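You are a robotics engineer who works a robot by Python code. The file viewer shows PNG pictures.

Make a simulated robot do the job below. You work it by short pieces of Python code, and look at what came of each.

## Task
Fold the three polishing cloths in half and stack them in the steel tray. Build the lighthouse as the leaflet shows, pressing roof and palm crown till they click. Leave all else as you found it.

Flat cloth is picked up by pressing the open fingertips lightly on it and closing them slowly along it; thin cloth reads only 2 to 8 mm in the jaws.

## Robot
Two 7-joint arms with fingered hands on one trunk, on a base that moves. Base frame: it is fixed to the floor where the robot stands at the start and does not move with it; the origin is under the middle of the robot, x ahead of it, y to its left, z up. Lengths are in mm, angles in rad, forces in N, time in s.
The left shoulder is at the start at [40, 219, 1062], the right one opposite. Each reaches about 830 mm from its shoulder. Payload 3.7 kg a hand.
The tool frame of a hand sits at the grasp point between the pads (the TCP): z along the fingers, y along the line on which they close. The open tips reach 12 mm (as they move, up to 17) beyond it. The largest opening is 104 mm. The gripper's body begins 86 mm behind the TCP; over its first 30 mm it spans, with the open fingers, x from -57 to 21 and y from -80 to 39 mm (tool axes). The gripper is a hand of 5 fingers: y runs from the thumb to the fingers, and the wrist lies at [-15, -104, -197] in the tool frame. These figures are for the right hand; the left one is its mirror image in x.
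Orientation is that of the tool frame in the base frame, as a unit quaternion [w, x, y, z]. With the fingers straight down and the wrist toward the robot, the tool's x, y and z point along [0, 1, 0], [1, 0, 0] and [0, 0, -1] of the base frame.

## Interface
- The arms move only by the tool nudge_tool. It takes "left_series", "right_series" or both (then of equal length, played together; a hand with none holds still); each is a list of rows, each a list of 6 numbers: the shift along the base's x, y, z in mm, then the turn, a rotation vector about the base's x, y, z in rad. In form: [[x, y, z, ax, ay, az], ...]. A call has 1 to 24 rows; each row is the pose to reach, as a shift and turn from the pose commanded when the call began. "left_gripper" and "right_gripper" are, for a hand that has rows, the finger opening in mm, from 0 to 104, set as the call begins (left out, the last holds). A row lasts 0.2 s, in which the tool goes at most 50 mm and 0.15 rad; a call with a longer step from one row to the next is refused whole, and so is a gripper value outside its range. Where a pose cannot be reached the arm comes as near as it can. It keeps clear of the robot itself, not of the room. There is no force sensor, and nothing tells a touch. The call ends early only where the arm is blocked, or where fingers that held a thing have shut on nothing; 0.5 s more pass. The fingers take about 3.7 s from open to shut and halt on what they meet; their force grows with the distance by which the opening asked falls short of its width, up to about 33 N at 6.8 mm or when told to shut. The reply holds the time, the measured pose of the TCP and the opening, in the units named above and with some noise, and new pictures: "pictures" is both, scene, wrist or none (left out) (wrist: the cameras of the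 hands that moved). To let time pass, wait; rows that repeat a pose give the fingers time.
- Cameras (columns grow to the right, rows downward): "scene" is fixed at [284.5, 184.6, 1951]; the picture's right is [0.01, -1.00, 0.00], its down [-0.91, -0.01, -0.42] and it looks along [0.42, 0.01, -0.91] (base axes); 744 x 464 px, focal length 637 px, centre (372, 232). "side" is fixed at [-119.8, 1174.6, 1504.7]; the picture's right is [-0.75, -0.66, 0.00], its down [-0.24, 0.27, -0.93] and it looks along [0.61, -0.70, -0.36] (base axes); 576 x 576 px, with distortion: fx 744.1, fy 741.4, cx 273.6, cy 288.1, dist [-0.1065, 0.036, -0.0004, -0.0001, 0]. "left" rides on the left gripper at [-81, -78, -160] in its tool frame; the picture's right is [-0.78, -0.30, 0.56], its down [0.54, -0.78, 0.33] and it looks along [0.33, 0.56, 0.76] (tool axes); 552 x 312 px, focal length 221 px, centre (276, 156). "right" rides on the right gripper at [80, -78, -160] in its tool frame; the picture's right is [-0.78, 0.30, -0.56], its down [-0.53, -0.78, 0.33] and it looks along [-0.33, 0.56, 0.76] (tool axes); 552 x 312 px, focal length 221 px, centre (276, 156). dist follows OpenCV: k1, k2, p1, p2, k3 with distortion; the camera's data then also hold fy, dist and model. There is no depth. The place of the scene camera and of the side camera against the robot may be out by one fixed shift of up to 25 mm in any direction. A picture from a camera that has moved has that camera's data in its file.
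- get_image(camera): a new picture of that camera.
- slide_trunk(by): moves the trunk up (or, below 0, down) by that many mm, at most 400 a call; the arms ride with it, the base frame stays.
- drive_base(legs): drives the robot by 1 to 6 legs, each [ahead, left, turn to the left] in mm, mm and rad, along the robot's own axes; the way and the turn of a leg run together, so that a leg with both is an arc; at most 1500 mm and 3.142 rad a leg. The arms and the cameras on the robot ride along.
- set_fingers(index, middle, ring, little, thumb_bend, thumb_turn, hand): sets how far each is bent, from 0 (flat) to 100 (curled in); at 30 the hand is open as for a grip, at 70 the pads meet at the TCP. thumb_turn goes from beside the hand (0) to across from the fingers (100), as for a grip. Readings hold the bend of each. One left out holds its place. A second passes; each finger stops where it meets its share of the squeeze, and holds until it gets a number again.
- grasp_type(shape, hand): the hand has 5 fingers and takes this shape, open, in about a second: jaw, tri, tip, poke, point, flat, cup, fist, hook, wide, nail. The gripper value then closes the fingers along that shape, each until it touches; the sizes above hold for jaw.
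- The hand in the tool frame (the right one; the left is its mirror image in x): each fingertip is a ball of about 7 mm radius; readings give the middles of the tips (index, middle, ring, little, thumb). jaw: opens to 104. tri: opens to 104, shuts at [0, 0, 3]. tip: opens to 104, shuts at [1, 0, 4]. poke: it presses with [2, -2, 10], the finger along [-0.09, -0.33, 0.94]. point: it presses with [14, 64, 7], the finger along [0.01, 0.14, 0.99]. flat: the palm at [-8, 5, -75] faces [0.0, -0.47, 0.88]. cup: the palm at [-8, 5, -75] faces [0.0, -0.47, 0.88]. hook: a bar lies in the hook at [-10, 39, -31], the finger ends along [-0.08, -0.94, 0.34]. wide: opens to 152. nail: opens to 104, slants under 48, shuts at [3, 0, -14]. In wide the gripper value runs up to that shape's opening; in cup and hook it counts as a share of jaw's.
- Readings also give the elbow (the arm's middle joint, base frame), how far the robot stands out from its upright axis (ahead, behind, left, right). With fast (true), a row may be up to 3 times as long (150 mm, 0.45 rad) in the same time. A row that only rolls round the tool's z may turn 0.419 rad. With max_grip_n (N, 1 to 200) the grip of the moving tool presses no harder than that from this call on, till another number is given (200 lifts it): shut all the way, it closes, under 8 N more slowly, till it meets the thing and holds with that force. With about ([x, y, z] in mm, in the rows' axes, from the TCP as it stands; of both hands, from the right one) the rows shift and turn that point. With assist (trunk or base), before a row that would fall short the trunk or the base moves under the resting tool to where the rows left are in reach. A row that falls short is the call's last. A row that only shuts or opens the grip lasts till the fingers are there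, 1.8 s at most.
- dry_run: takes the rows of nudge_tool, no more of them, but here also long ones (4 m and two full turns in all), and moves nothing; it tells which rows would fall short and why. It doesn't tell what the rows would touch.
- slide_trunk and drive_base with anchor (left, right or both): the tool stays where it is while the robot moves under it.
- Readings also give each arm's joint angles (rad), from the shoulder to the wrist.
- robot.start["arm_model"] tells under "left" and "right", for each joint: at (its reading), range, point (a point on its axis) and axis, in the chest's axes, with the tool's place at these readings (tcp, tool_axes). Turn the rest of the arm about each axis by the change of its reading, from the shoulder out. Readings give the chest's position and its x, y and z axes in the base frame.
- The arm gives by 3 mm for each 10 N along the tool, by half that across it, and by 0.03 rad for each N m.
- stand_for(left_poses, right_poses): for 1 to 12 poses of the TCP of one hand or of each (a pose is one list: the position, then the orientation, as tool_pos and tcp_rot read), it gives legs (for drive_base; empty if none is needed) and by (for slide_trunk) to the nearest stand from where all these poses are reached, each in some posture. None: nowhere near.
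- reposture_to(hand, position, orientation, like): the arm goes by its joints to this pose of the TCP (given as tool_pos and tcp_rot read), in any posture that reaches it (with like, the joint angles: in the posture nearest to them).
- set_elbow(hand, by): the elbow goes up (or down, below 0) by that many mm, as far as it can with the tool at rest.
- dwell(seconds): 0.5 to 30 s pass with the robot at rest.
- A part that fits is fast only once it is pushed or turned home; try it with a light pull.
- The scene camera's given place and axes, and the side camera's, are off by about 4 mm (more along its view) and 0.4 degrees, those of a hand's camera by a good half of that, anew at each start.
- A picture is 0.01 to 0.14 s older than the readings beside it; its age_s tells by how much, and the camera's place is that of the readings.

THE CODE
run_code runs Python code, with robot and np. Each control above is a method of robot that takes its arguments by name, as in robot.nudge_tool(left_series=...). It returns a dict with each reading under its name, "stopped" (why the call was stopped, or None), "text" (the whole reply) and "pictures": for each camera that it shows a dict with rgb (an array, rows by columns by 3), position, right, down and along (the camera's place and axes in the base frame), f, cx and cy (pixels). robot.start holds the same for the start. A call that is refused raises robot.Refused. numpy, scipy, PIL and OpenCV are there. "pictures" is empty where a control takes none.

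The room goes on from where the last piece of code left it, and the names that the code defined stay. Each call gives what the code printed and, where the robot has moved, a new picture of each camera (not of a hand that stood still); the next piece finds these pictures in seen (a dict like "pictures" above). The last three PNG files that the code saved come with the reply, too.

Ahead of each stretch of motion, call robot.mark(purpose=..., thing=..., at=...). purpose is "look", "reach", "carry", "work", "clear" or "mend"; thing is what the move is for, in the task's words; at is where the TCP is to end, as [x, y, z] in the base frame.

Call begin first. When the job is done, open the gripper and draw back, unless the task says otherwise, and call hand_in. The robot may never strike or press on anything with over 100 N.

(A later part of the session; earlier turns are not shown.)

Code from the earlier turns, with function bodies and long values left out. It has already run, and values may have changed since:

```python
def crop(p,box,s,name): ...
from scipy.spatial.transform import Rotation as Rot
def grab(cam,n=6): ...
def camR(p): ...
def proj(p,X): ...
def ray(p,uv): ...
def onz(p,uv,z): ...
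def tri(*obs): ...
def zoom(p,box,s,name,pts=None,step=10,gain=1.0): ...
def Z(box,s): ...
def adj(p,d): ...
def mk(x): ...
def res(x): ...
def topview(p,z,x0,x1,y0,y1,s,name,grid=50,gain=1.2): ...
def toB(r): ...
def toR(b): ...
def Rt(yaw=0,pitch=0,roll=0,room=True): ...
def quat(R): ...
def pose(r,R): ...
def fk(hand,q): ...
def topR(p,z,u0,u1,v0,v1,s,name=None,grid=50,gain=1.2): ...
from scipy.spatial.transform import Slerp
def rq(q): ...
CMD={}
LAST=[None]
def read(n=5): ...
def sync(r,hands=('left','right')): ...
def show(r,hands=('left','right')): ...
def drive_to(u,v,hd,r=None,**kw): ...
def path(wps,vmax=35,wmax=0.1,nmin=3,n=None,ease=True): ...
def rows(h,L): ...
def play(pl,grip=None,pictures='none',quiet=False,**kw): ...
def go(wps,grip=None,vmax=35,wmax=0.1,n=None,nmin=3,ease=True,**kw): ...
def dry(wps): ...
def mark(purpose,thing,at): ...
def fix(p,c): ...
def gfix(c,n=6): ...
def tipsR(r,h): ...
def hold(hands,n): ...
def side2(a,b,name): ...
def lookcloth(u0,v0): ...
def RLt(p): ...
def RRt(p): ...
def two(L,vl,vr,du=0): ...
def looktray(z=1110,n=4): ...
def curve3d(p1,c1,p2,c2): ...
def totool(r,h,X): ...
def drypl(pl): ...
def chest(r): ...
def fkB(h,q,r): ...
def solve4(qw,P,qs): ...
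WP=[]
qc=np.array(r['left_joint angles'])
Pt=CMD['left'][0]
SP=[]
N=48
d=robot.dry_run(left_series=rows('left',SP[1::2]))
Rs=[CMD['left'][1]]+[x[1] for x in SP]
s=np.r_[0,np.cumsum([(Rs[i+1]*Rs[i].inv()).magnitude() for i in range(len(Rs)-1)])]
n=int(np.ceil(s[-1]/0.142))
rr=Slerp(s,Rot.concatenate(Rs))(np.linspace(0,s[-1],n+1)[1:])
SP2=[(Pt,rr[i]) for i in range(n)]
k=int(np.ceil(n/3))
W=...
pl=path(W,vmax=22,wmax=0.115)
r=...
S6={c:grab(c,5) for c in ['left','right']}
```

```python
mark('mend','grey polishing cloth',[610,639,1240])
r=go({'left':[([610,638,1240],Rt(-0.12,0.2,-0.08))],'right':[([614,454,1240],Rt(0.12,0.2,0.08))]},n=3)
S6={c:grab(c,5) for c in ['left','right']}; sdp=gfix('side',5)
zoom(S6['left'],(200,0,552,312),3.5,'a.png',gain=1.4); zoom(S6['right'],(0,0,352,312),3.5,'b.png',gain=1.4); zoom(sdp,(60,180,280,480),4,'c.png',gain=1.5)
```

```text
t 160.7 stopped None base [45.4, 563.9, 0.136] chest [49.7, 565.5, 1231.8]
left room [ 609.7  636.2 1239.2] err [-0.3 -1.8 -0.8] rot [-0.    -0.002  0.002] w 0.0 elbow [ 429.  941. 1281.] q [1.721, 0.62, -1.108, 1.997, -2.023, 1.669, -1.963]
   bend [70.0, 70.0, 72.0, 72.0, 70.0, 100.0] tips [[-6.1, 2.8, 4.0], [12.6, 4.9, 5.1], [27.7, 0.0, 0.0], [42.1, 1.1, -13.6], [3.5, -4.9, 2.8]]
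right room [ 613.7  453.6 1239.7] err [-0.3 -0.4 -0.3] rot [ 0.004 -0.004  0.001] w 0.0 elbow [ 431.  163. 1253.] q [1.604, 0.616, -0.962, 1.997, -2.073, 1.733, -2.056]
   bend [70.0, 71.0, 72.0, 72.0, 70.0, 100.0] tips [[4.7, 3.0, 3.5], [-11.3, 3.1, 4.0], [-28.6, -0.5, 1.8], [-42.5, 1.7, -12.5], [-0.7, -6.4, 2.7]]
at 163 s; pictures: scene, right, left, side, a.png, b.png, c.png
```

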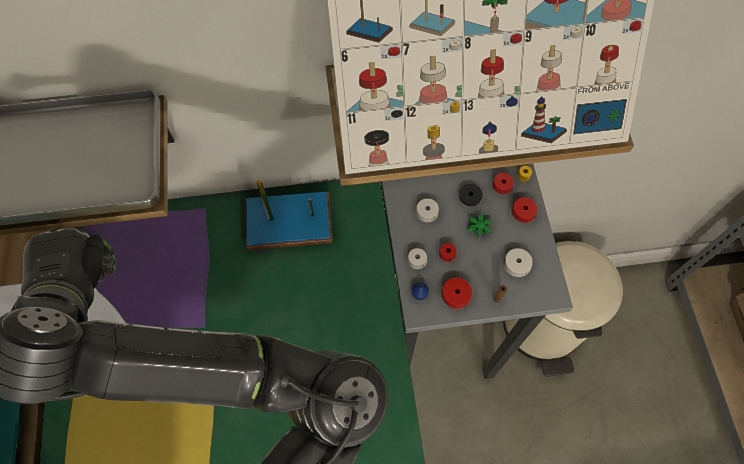

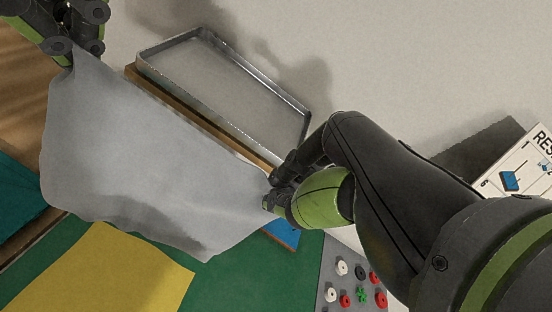

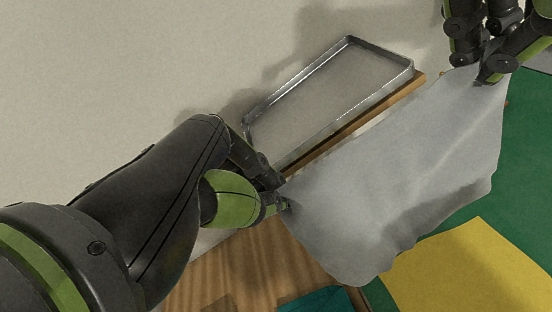

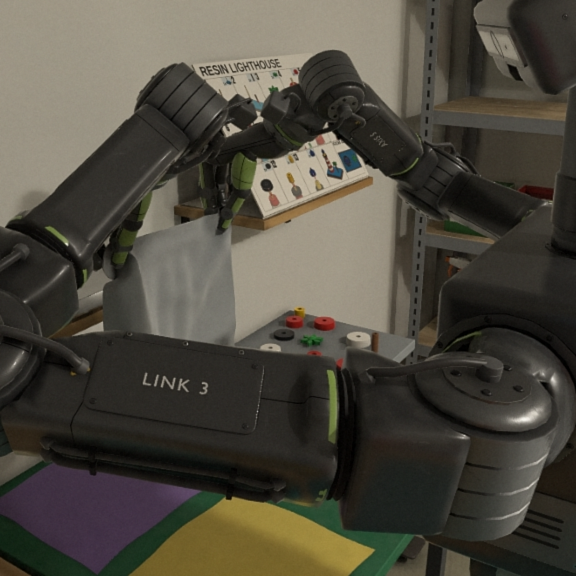

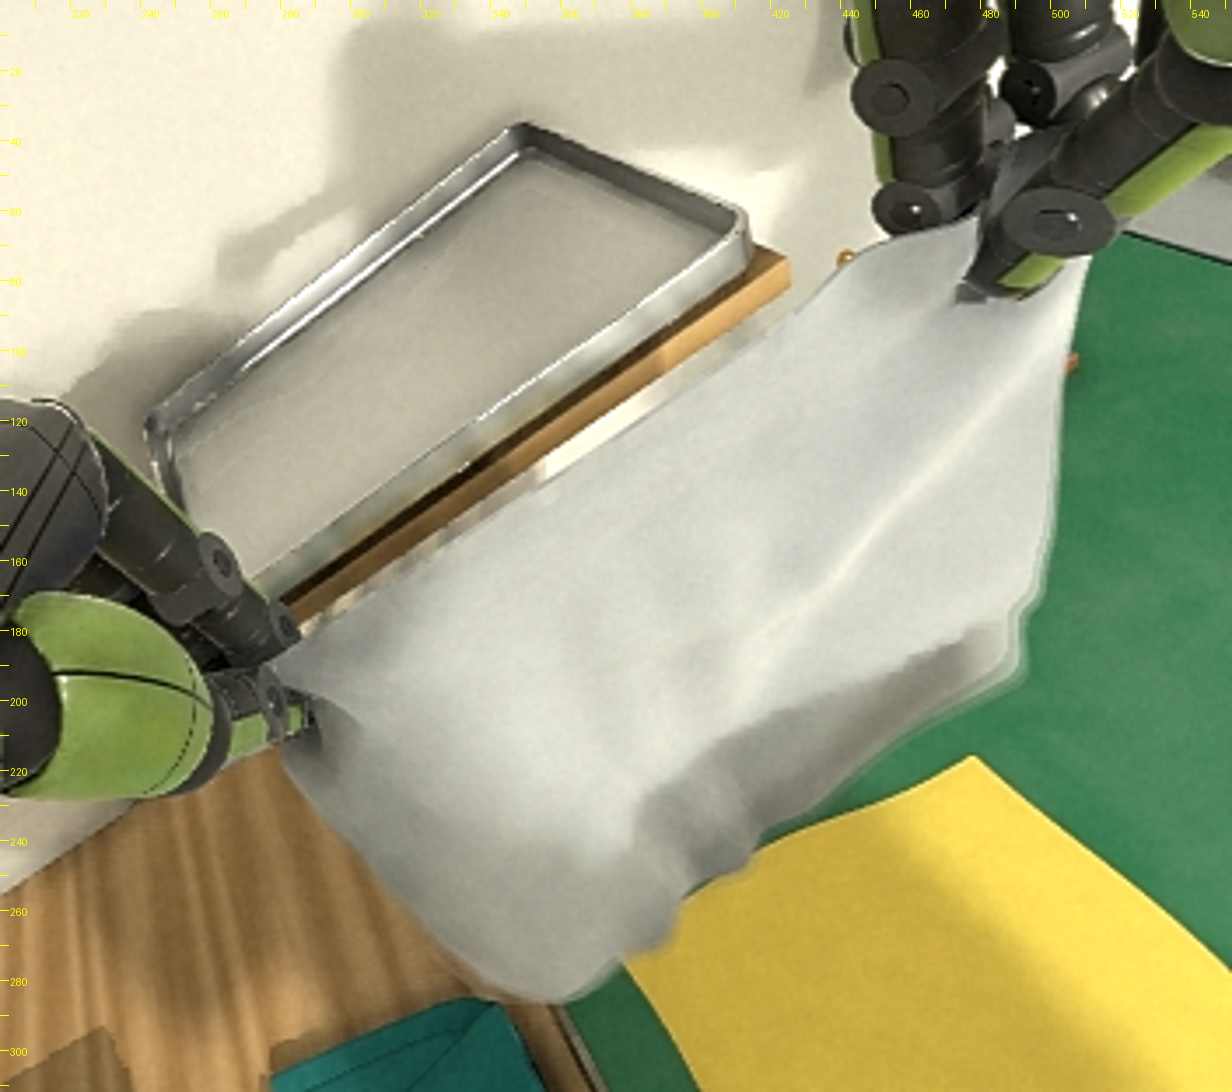

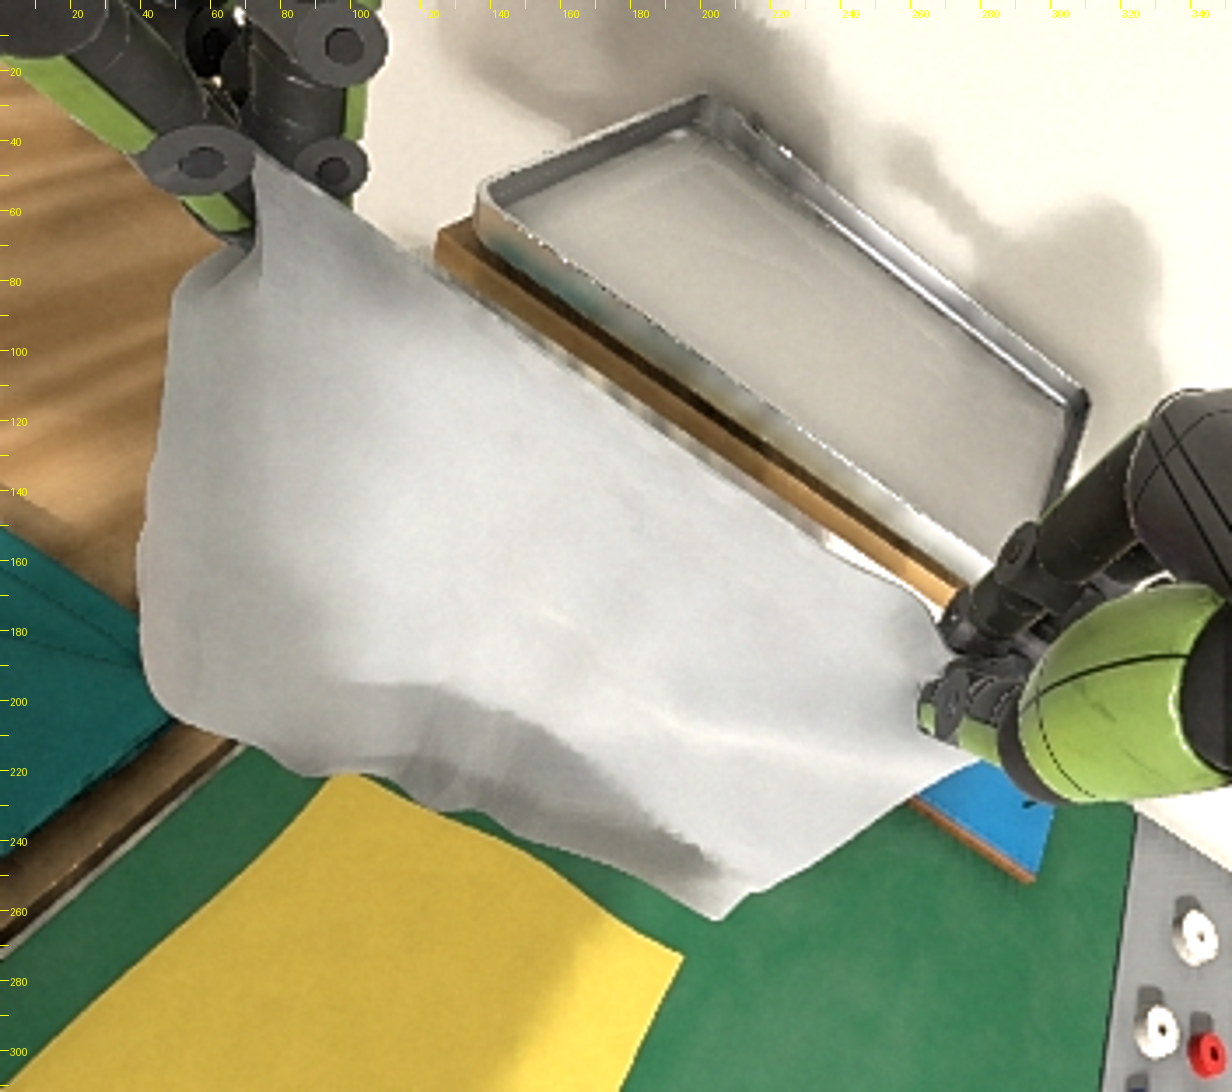

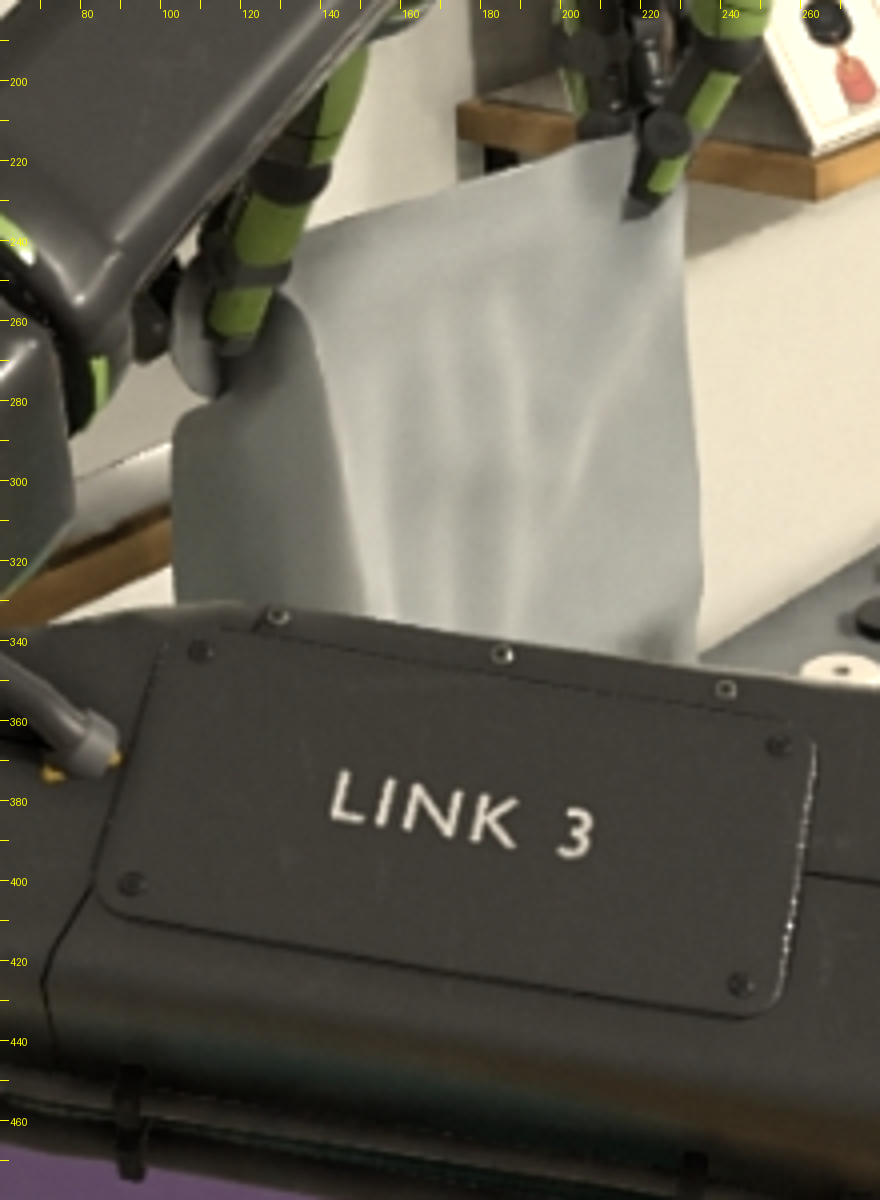

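```python
def LR(S,dl=3.5,dr=-6):
    L=dict(S['left']); L['position']=L['position']+toB([dl,0,0]); Rr=dict(S['right']); Rr['position']=Rr['position']+toB([dr,0,0]); return L,Rr
S6={c:grab(c,3) for c in ['left','right']}; L,Rr=LR(S6)
zoom(L,(260,140,520,312),5.5,'a.png',gain=1.5); zoom(Rr,(10,100,270,290),5.5,'b.png',gain=1.5)
zl=Z((200,0),3.5); zr=Z((0,0),3.5)
for n,a,b in [('NR',(1022,680),(718,918)),('k1',(750,858),(440,810)),('k2',(665,950),(305,773)),('k3',(560,1000),(170,715))]:
    X,e=tri((L,zl(*a)),(Rr,zr(*b))); print(n,toR(X).round(0),e)
```

```text
NR [607. 434. 998.] [4.1, 4.1]
k1 [594. 559. 997.] [1.1, 1.1]
k2 [583. 609. 990.] [2.8, 2.8]
k3 [582. 660. 988.] [0.0, 0.0]
at 163 s; pictures: a.png, b.png
```

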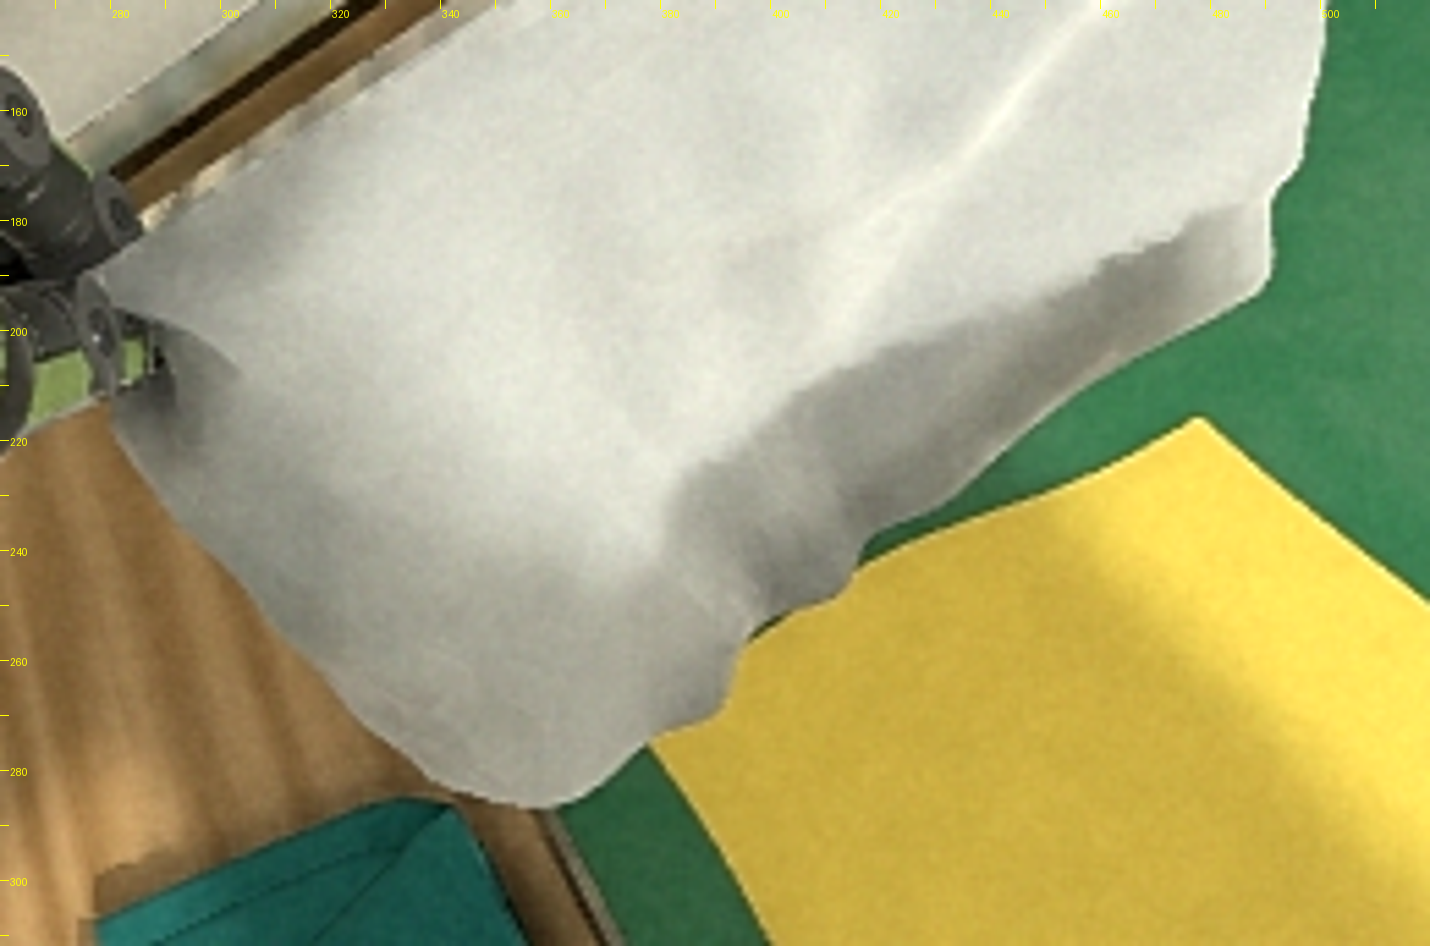

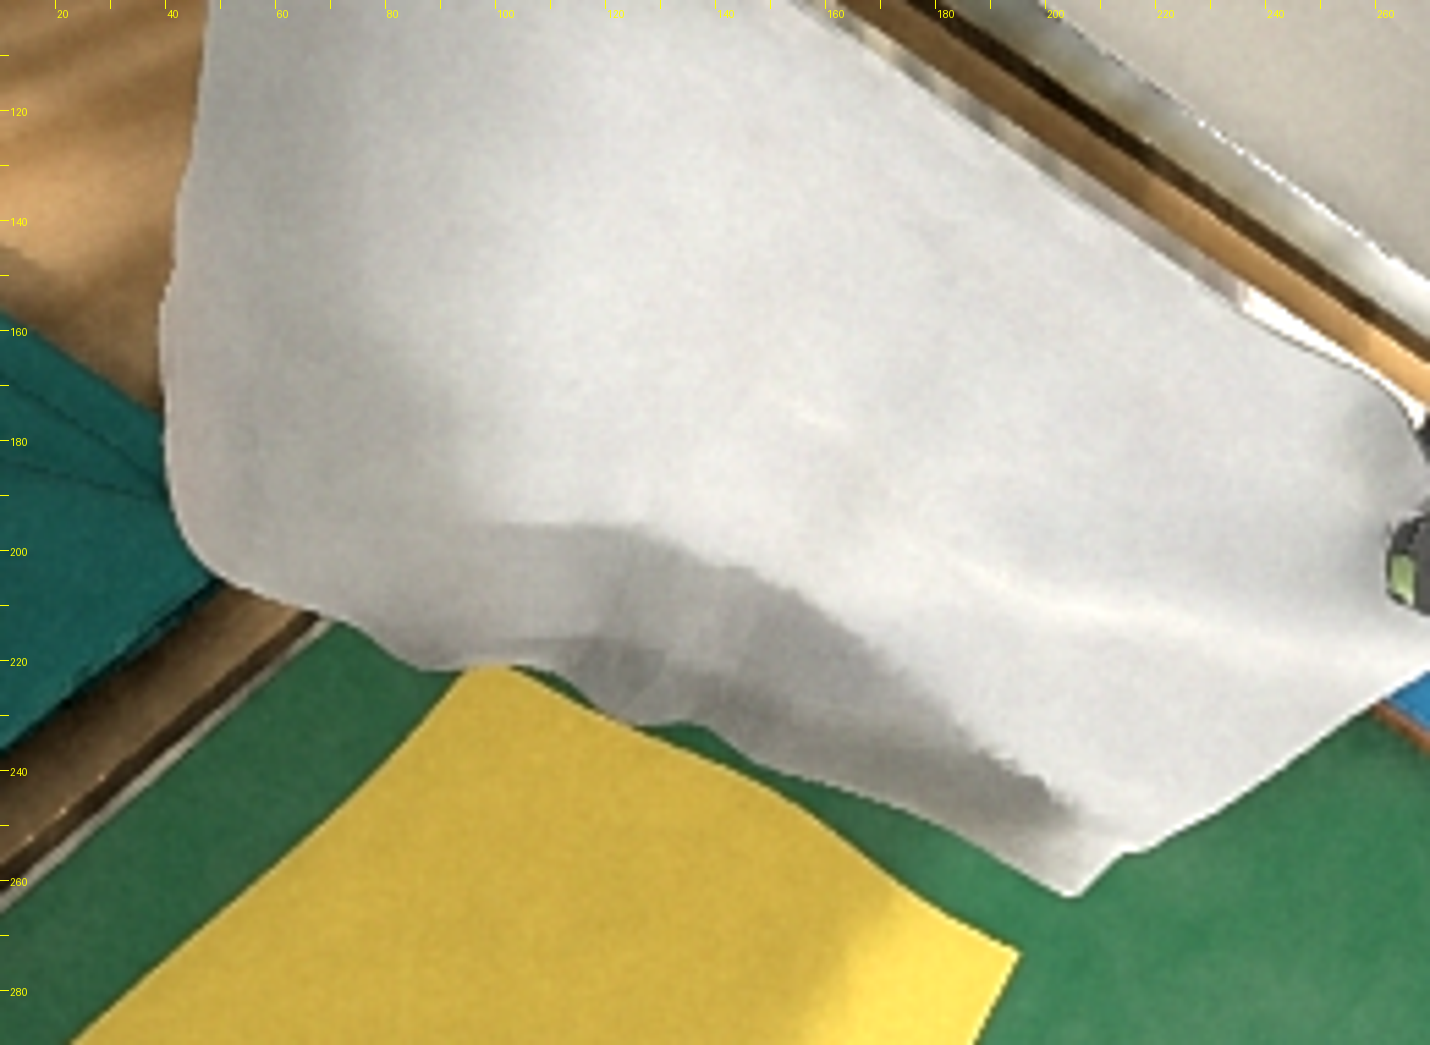

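```python
def RLt(p): return Rt(-0.12,p,-0.08)
def RRt(p): return Rt(0.12,p,0.08)
mark('carry','grey polishing cloth',[800,634,1385])
W=two([(640,1340,0.35),(720,1400,0.45),(798,1392,0.5)],634,449.5,4)
pl=path(W,vmax=26,wmax=0.1)
if drypl(pl): r=play(pl)
S6={c:grab(c,3) for c in ['left','right']}; L,Rr=LR(S6)
zoom(L,(230,60,552,312),4.4,'a.png',gain=1.4); zoom(Rr,(0,60,322,312),4.4,'b.png',gain=1.4); zoom(gfix('side',3),(0,60,280,400),3.6,'c.png',gain=1.4)
```

```text
every row is in reach
t 167.0 stopped None base [45.4, 563.9, 0.136] chest [51.0, 565.8, 1231.6]
left room [ 797.8  633.4 1391.8] err [-0.2 -0.6 -0.2] rot [-0.001 -0.003 -0.   ] w 0.0 elbow [ 450.  857. 1343.] q [1.915, 0.328, -1.14, 1.136, -2.19, 1.262, -2.426]
   bend [70.0, 70.0, 72.0, 72.0, 70.0, 100.0] tips [[-6.1, 2.8, 4.0], [13.3, 3.7, 5.3], [27.7, 0.0, 0.0], [42.1, 1.1, -13.6], [3.5, -4.9, 2.8]]
right room [ 801.6  449.  1392.3] err [-0.4 -0.5  0.3] rot [0.    0.005 0.003] w 0.0 elbow [ 453.  247. 1327.] q [1.85, 0.332, -0.998, 1.122, -2.255, 1.306, -2.522]
   bend [70.0, 71.0, 72.0, 72.0, 70.0, 100.0] tips [[4.7, 3.0, 3.5], [-11.3, 3.1, 4.0], [-28.6, -0.5, 1.8], [-42.5, 1.7, -12.5], [-0.7, -6.4, 2.7]]
at 168 s; pictures: scene, right, left, side, a.png, b.png, c.png
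```

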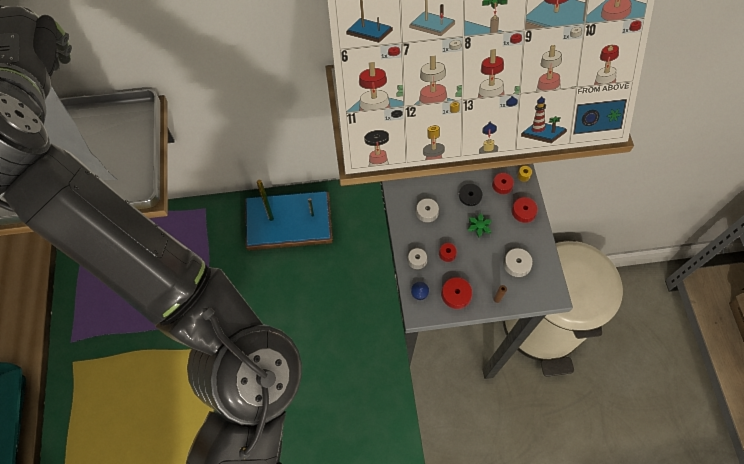

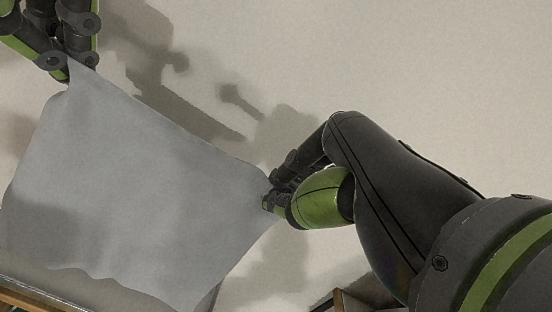

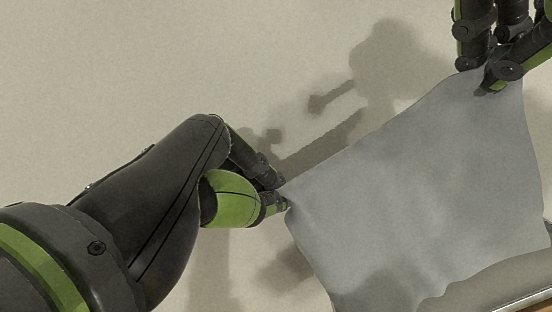

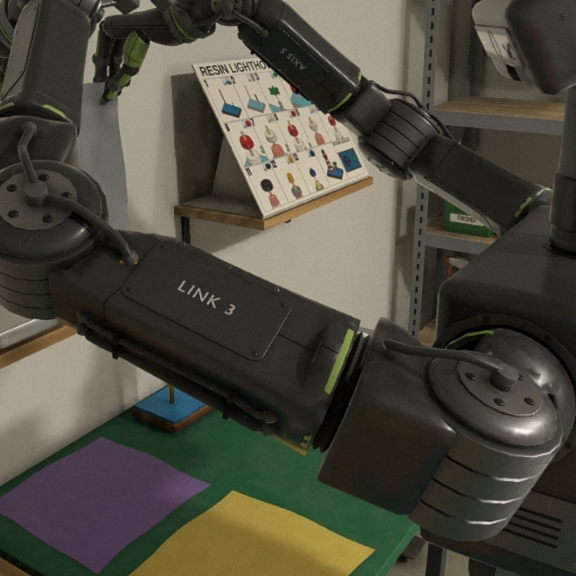

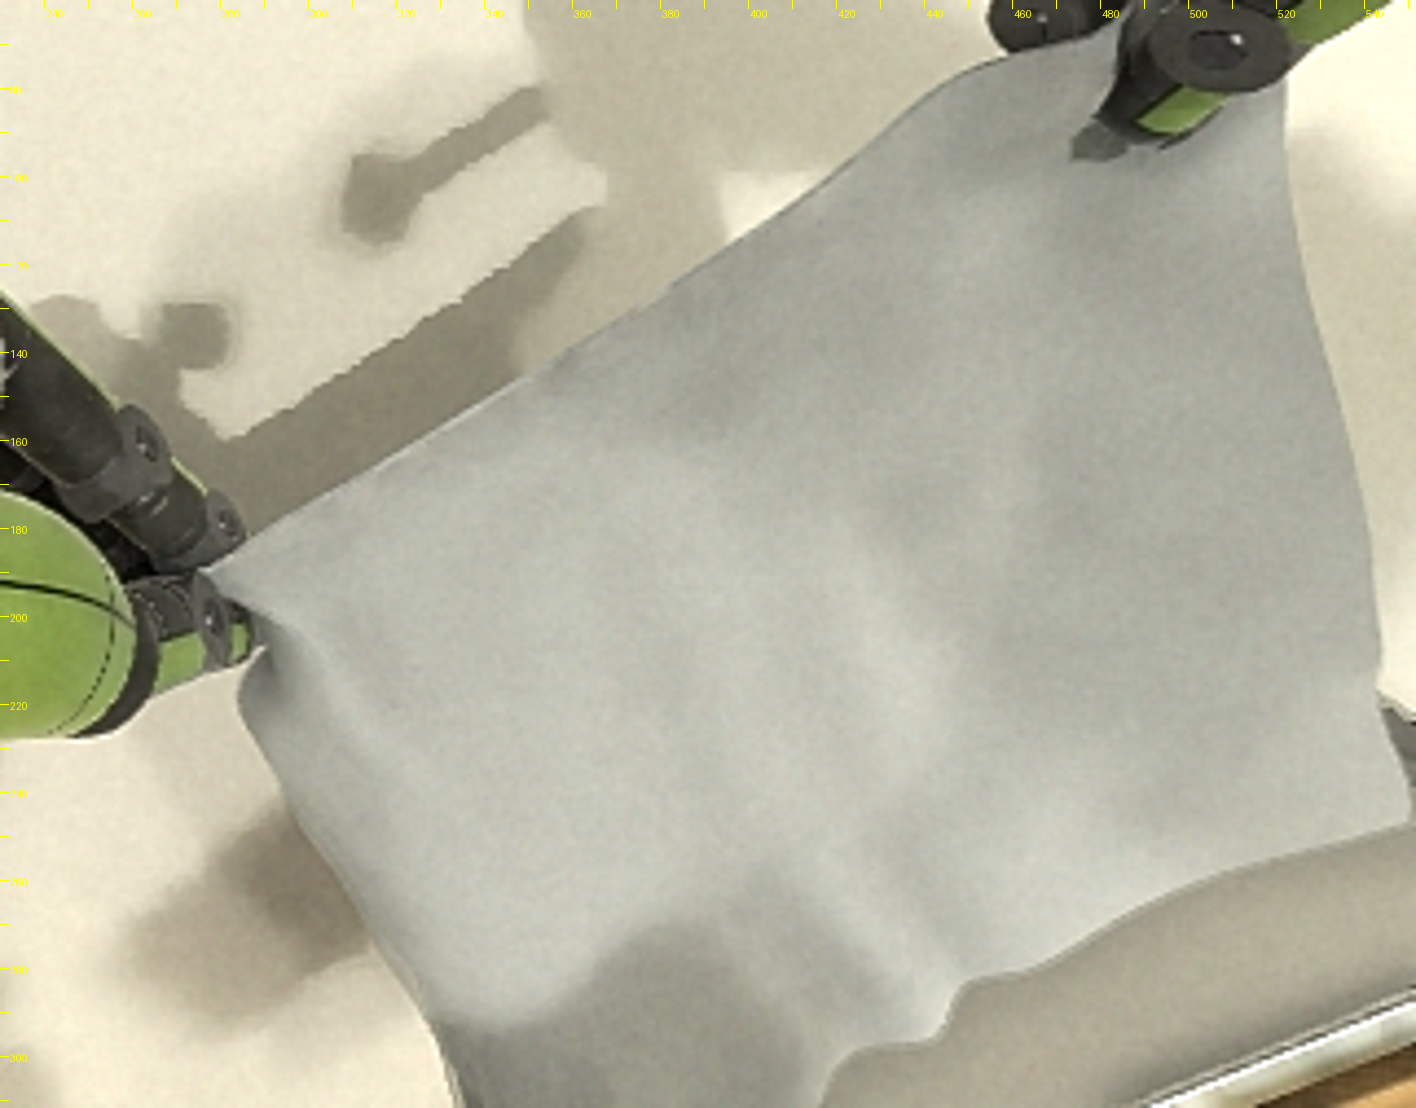

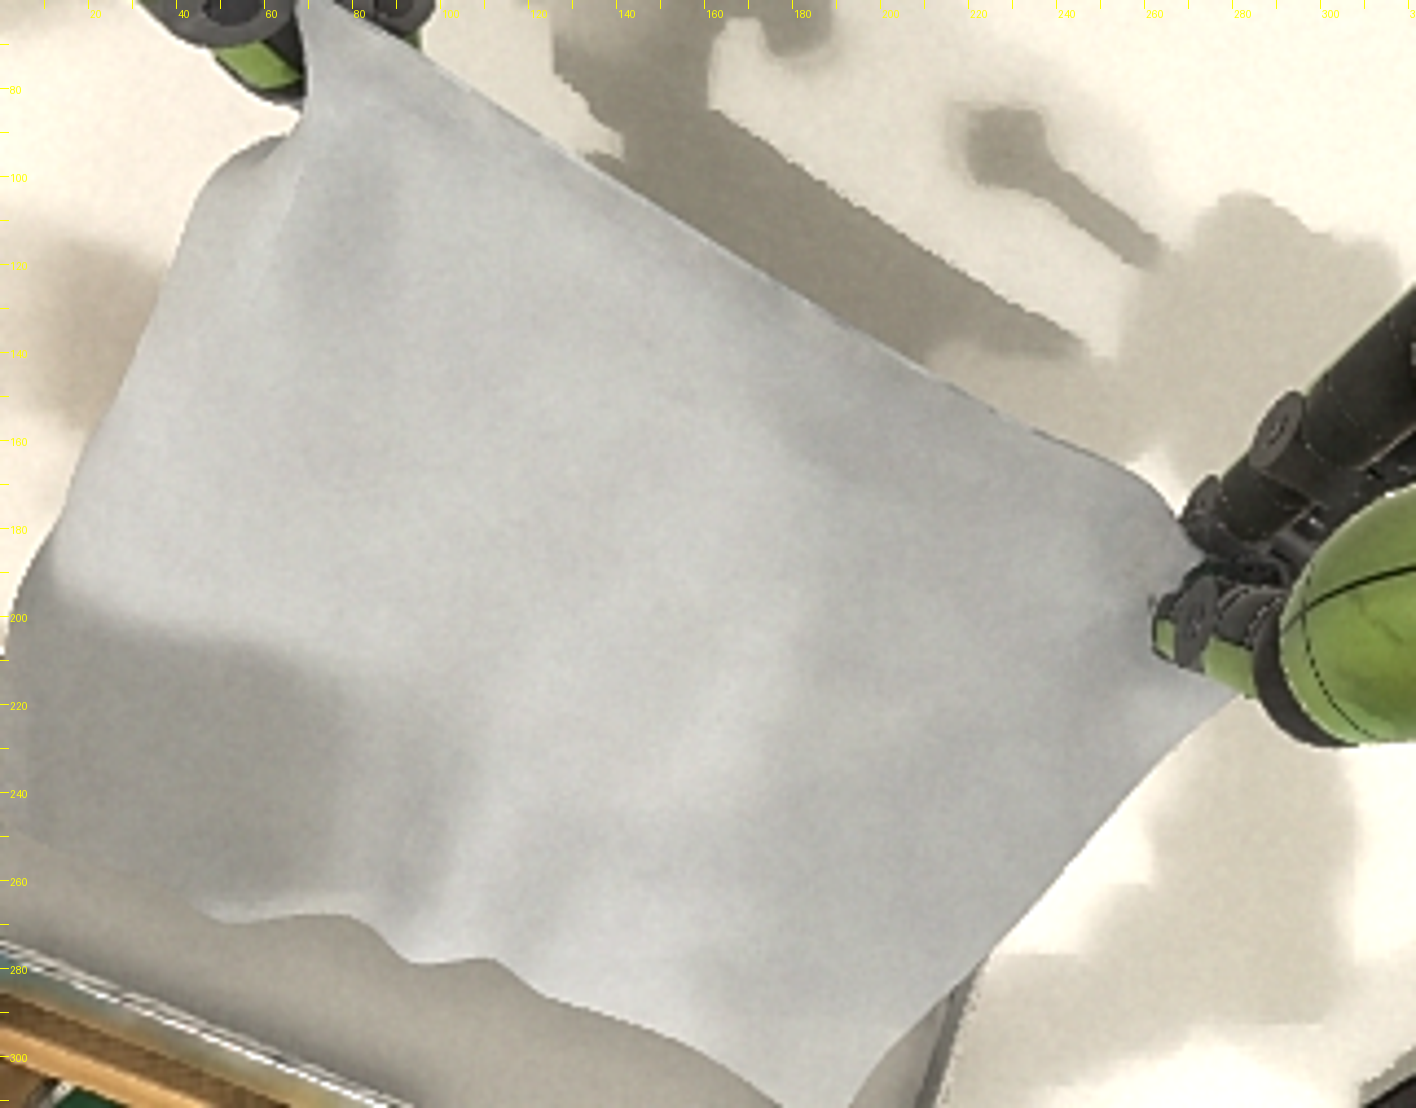

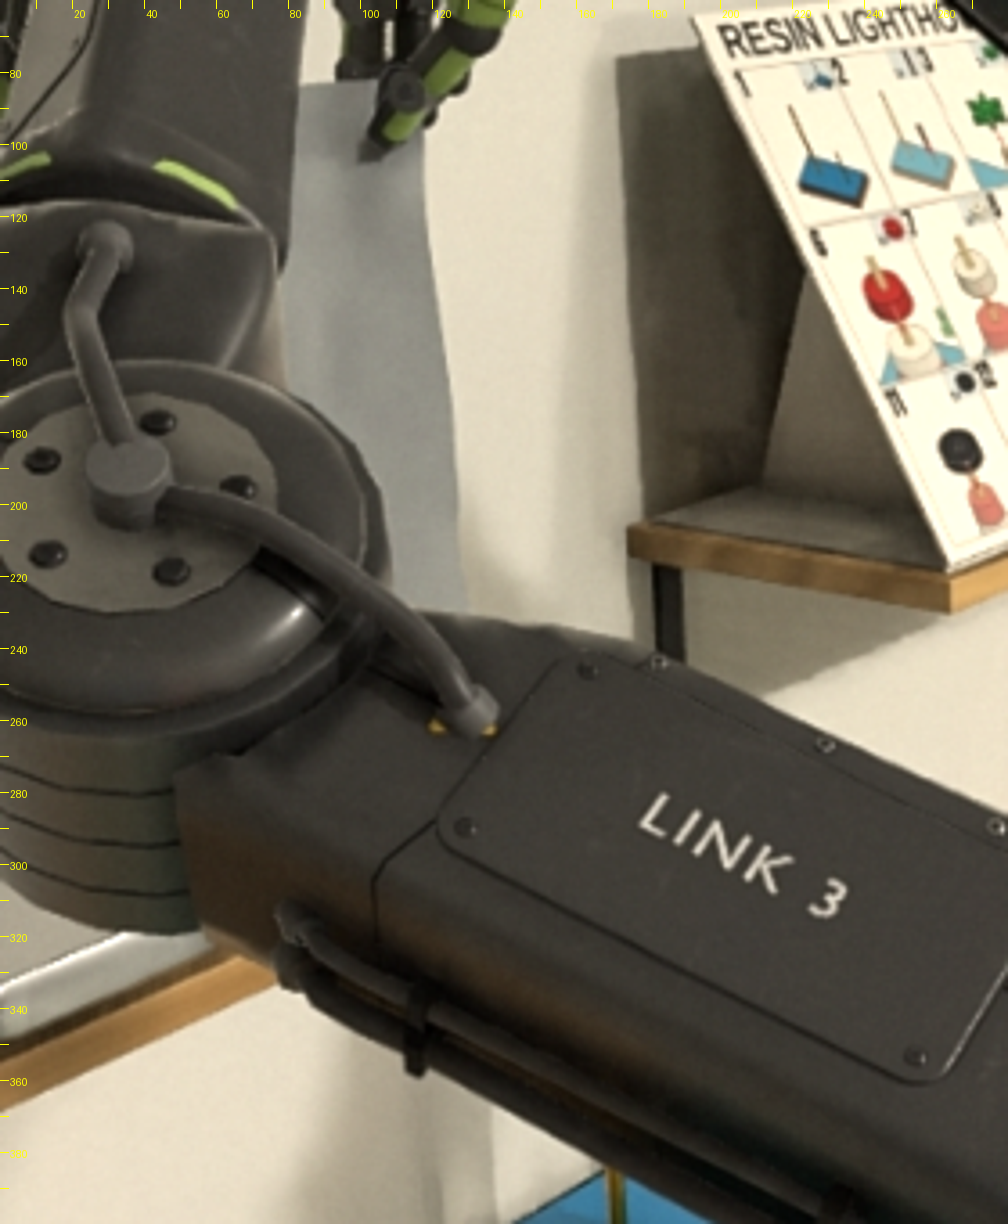

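```python
scp=gfix('scene',6); zoom(scp,(30,110,180,230),8,'a.png',gain=1.6)
zl=Z((230,60),4.4); zr=Z((0,60),4.4)
for n,a,b in [('b1',(965,982),(490,958)),('b2',(925,1042),(415,964)),('b3',(855,1052),(345,915))]:
    X,e=tri((L,zl(*a)),(Rr,zr(*b))); print(n,toR(X).round(0),e)
print(toR(tri((L,zl(1412,820)),(scp,(118.5,182)))[0]),tri((L,zl(1412,820)),(scp,(118.5,182)))[1])
```

```text
b1 [ 811.  540. 1122.] [1.2, 1.2]
b2 [ 810.  559. 1103.] [1.6, 1.6]
b3 [ 801.  579. 1134.] [1.1, 1.1]
[ 786.25   435.986 1159.   ] [1.2, 1.2]
at 168 s; pictures: a.png
```

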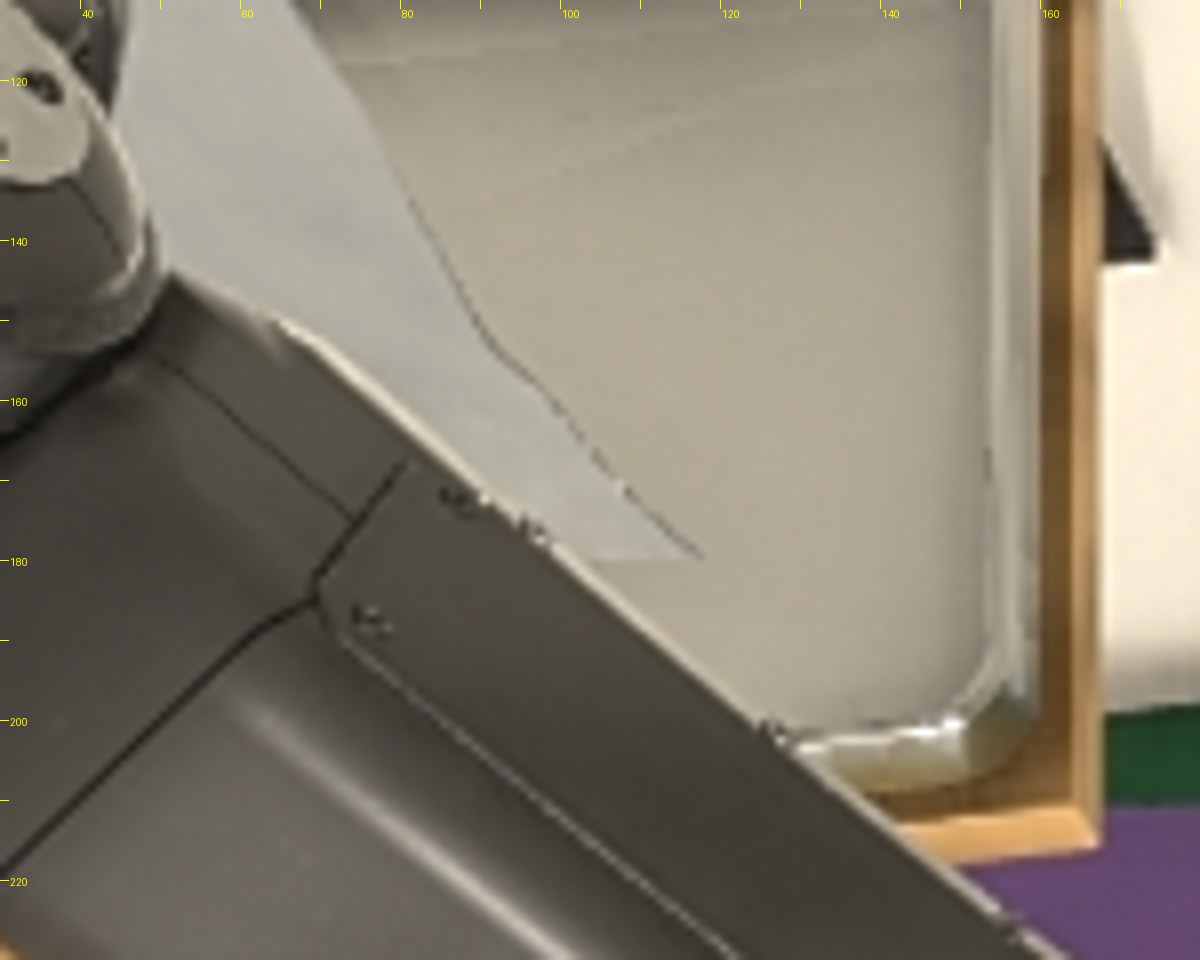

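```python
mark('work','grey polishing cloth',[908,631,1234])
r=go(two([(800,1358,0.5),(810,1333,0.5),(858,1288,0.55),(908,1234,0.58)],631,446.5,4),vmax=20)
S6=looktray()
```

```text
t 171.7 stopped None base [45.4, 563.9, 0.136] chest [51.8, 566.0, 1230.6]
left room [ 908.   630.8 1233.9] err [ 0.  -0.2 -0.1] rot [-0.001 -0.001 -0.001] w 0.0 elbow [ 476.  831. 1256.] q [1.63, 0.248, -1.236, 0.911, -2.414, 0.812, -2.381]
   bend [70.0, 70.0, 72.0, 72.0, 70.0, 100.0] tips [[-6.1, 2.8, 4.0], [13.3, 3.7, 5.3], [27.7, 0.0, 0.0], [42.1, 1.1, -13.6], [3.5, -4.9, 2.8]]
right room [ 911.1  447.  1234.3] err [-0.9  0.5  0.3] rot [-0.    -0.002 -0.003] w 0.0 elbow [ 473.  266. 1241.] q [1.573, 0.269, -1.086, 0.909, -2.449, 0.834, -2.501]
   bend [70.0, 71.0, 72.0, 72.0, 70.0, 100.0] tips [[4.7, 3.0, 3.5], [-11.3, 3.1, 4.0], [-28.6, -0.5, 1.8], [-42.5, 1.7, -12.5], [-0.7, -6.4, 2.7]]
at 172 s; pictures: scene, right, left, side, a.png, b.png
```

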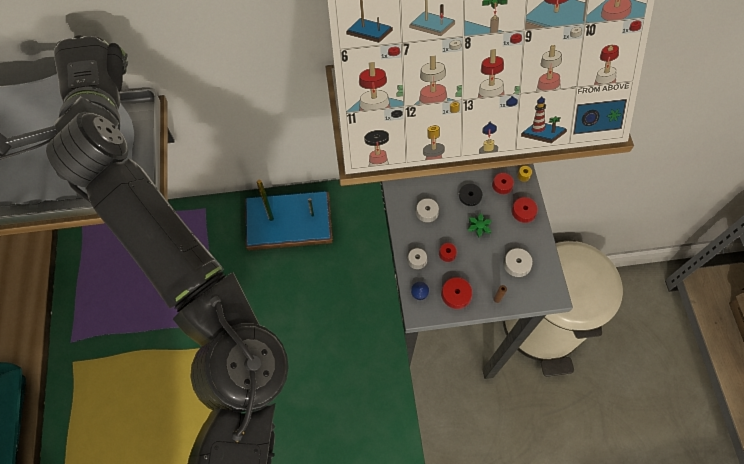

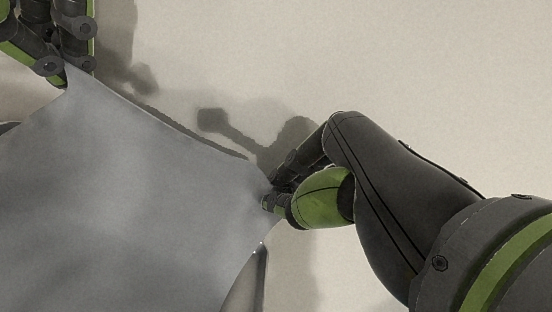

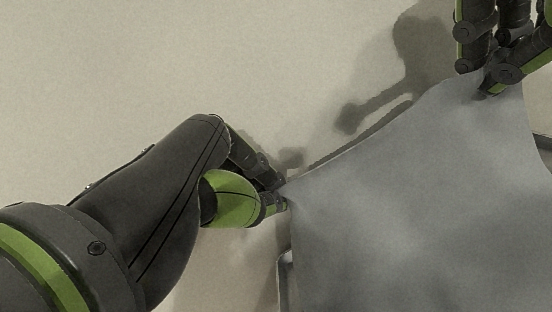

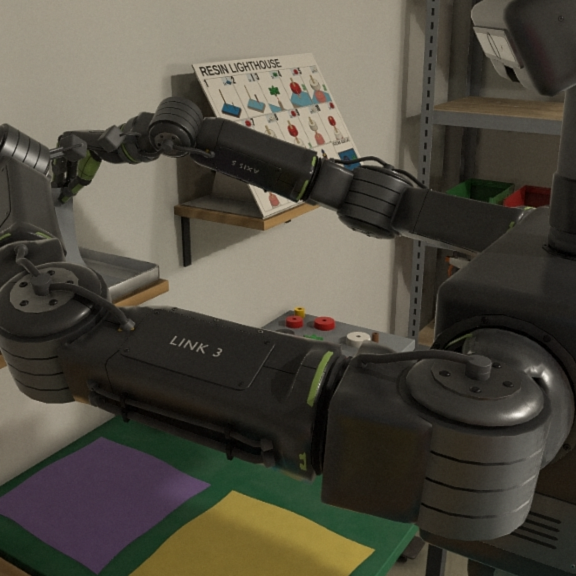

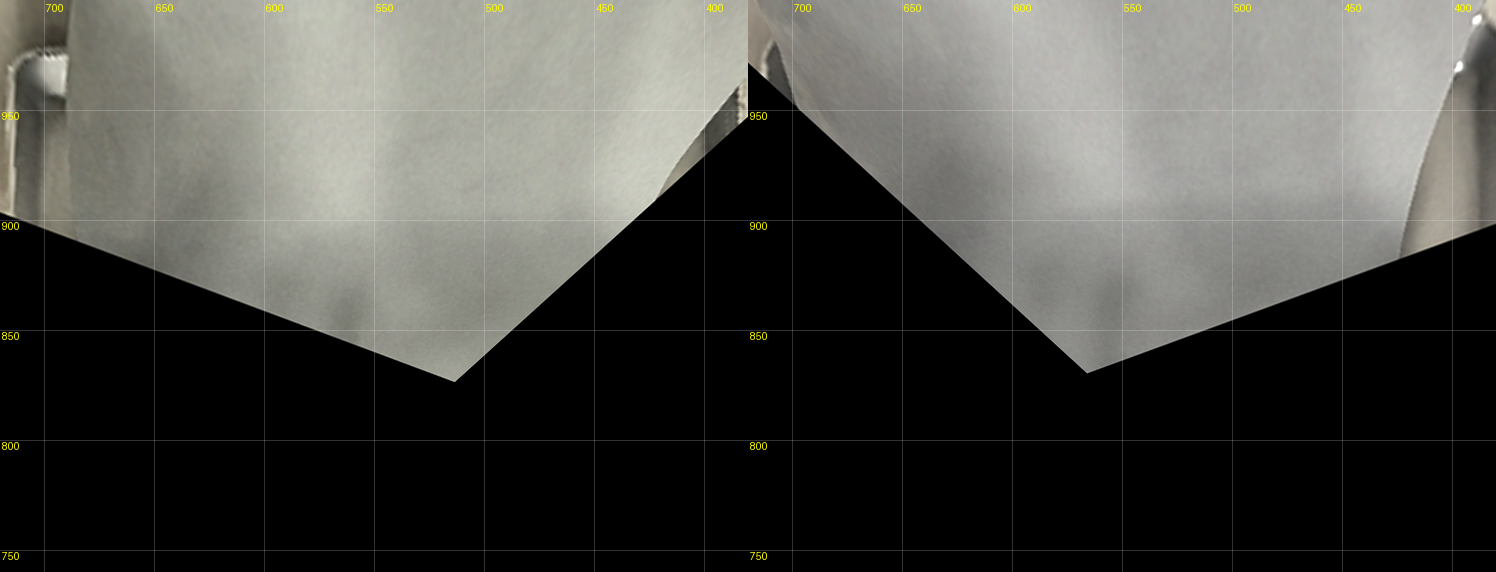

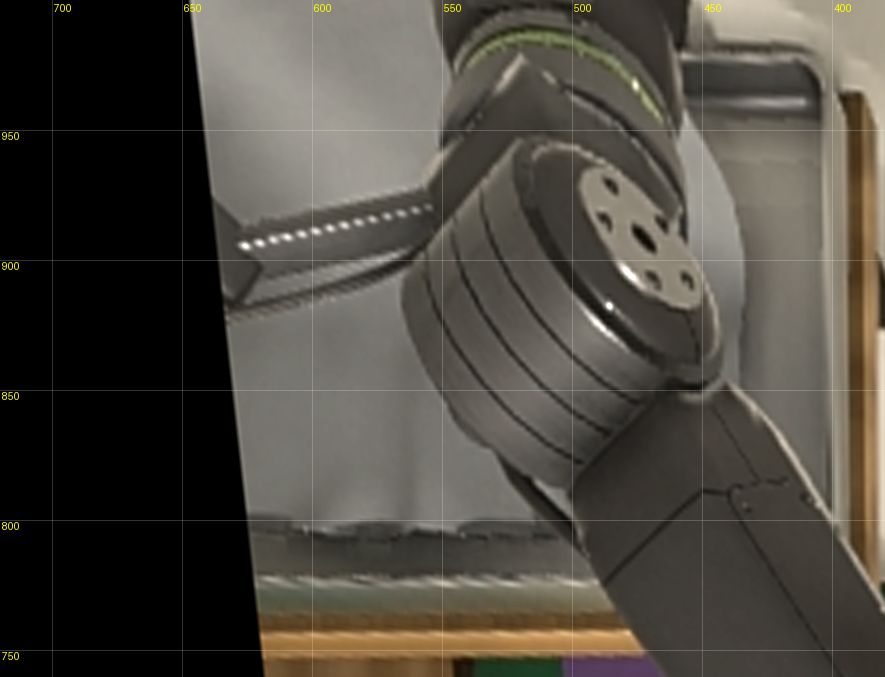

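```python
mark('work','grey polishing cloth',[816,633,1129])
r=go(two([(893,1198,0.58),(853,1160,0.52),(816,1129,0.42)],634,449.5,5),vmax=18)
S6=looktray()
```

```text
t 174.7 stopped None base [45.4, 563.9, 0.136] chest [50.9, 565.7, 1230.5]
left room [ 815.2  634.6 1129. ] err [-0.8  0.6  0. ] rot [-0.002  0.003 -0.004] w 0.0 elbow [ 454.  899. 1202.] q [1.449, 0.473, -1.258, 1.44, -2.494, 1.047, -2.157]
   bend [70.0, 70.0, 72.0, 72.0, 70.0, 100.0] tips [[-6.1, 2.8, 4.0], [13.2, 5.9, 4.5], [27.7, 0.0, 0.0], [42.1, 1.1, -13.6], [3.5, -4.9, 2.8]]
right room [ 819.5  449.5 1128.8] err [-1.5  0.  -0.2] rot [-0.001 -0.001 -0.   ] w 0.0 elbow [ 448.  203. 1177.] q [1.351, 0.478, -1.101, 1.436, -2.532, 1.07, -2.278]
   bend [70.0, 71.0, 72.0, 72.0, 70.0, 100.0] tips [[4.7, 3.0, 3.5], [-11.3, 3.1, 4.0], [-28.6, -0.5, 1.8], [-42.5, 1.7, -12.5], [-0.7, -6.4, 2.7]]
at 175 s; pictures: scene, right, left, side, a.png, b.png
```

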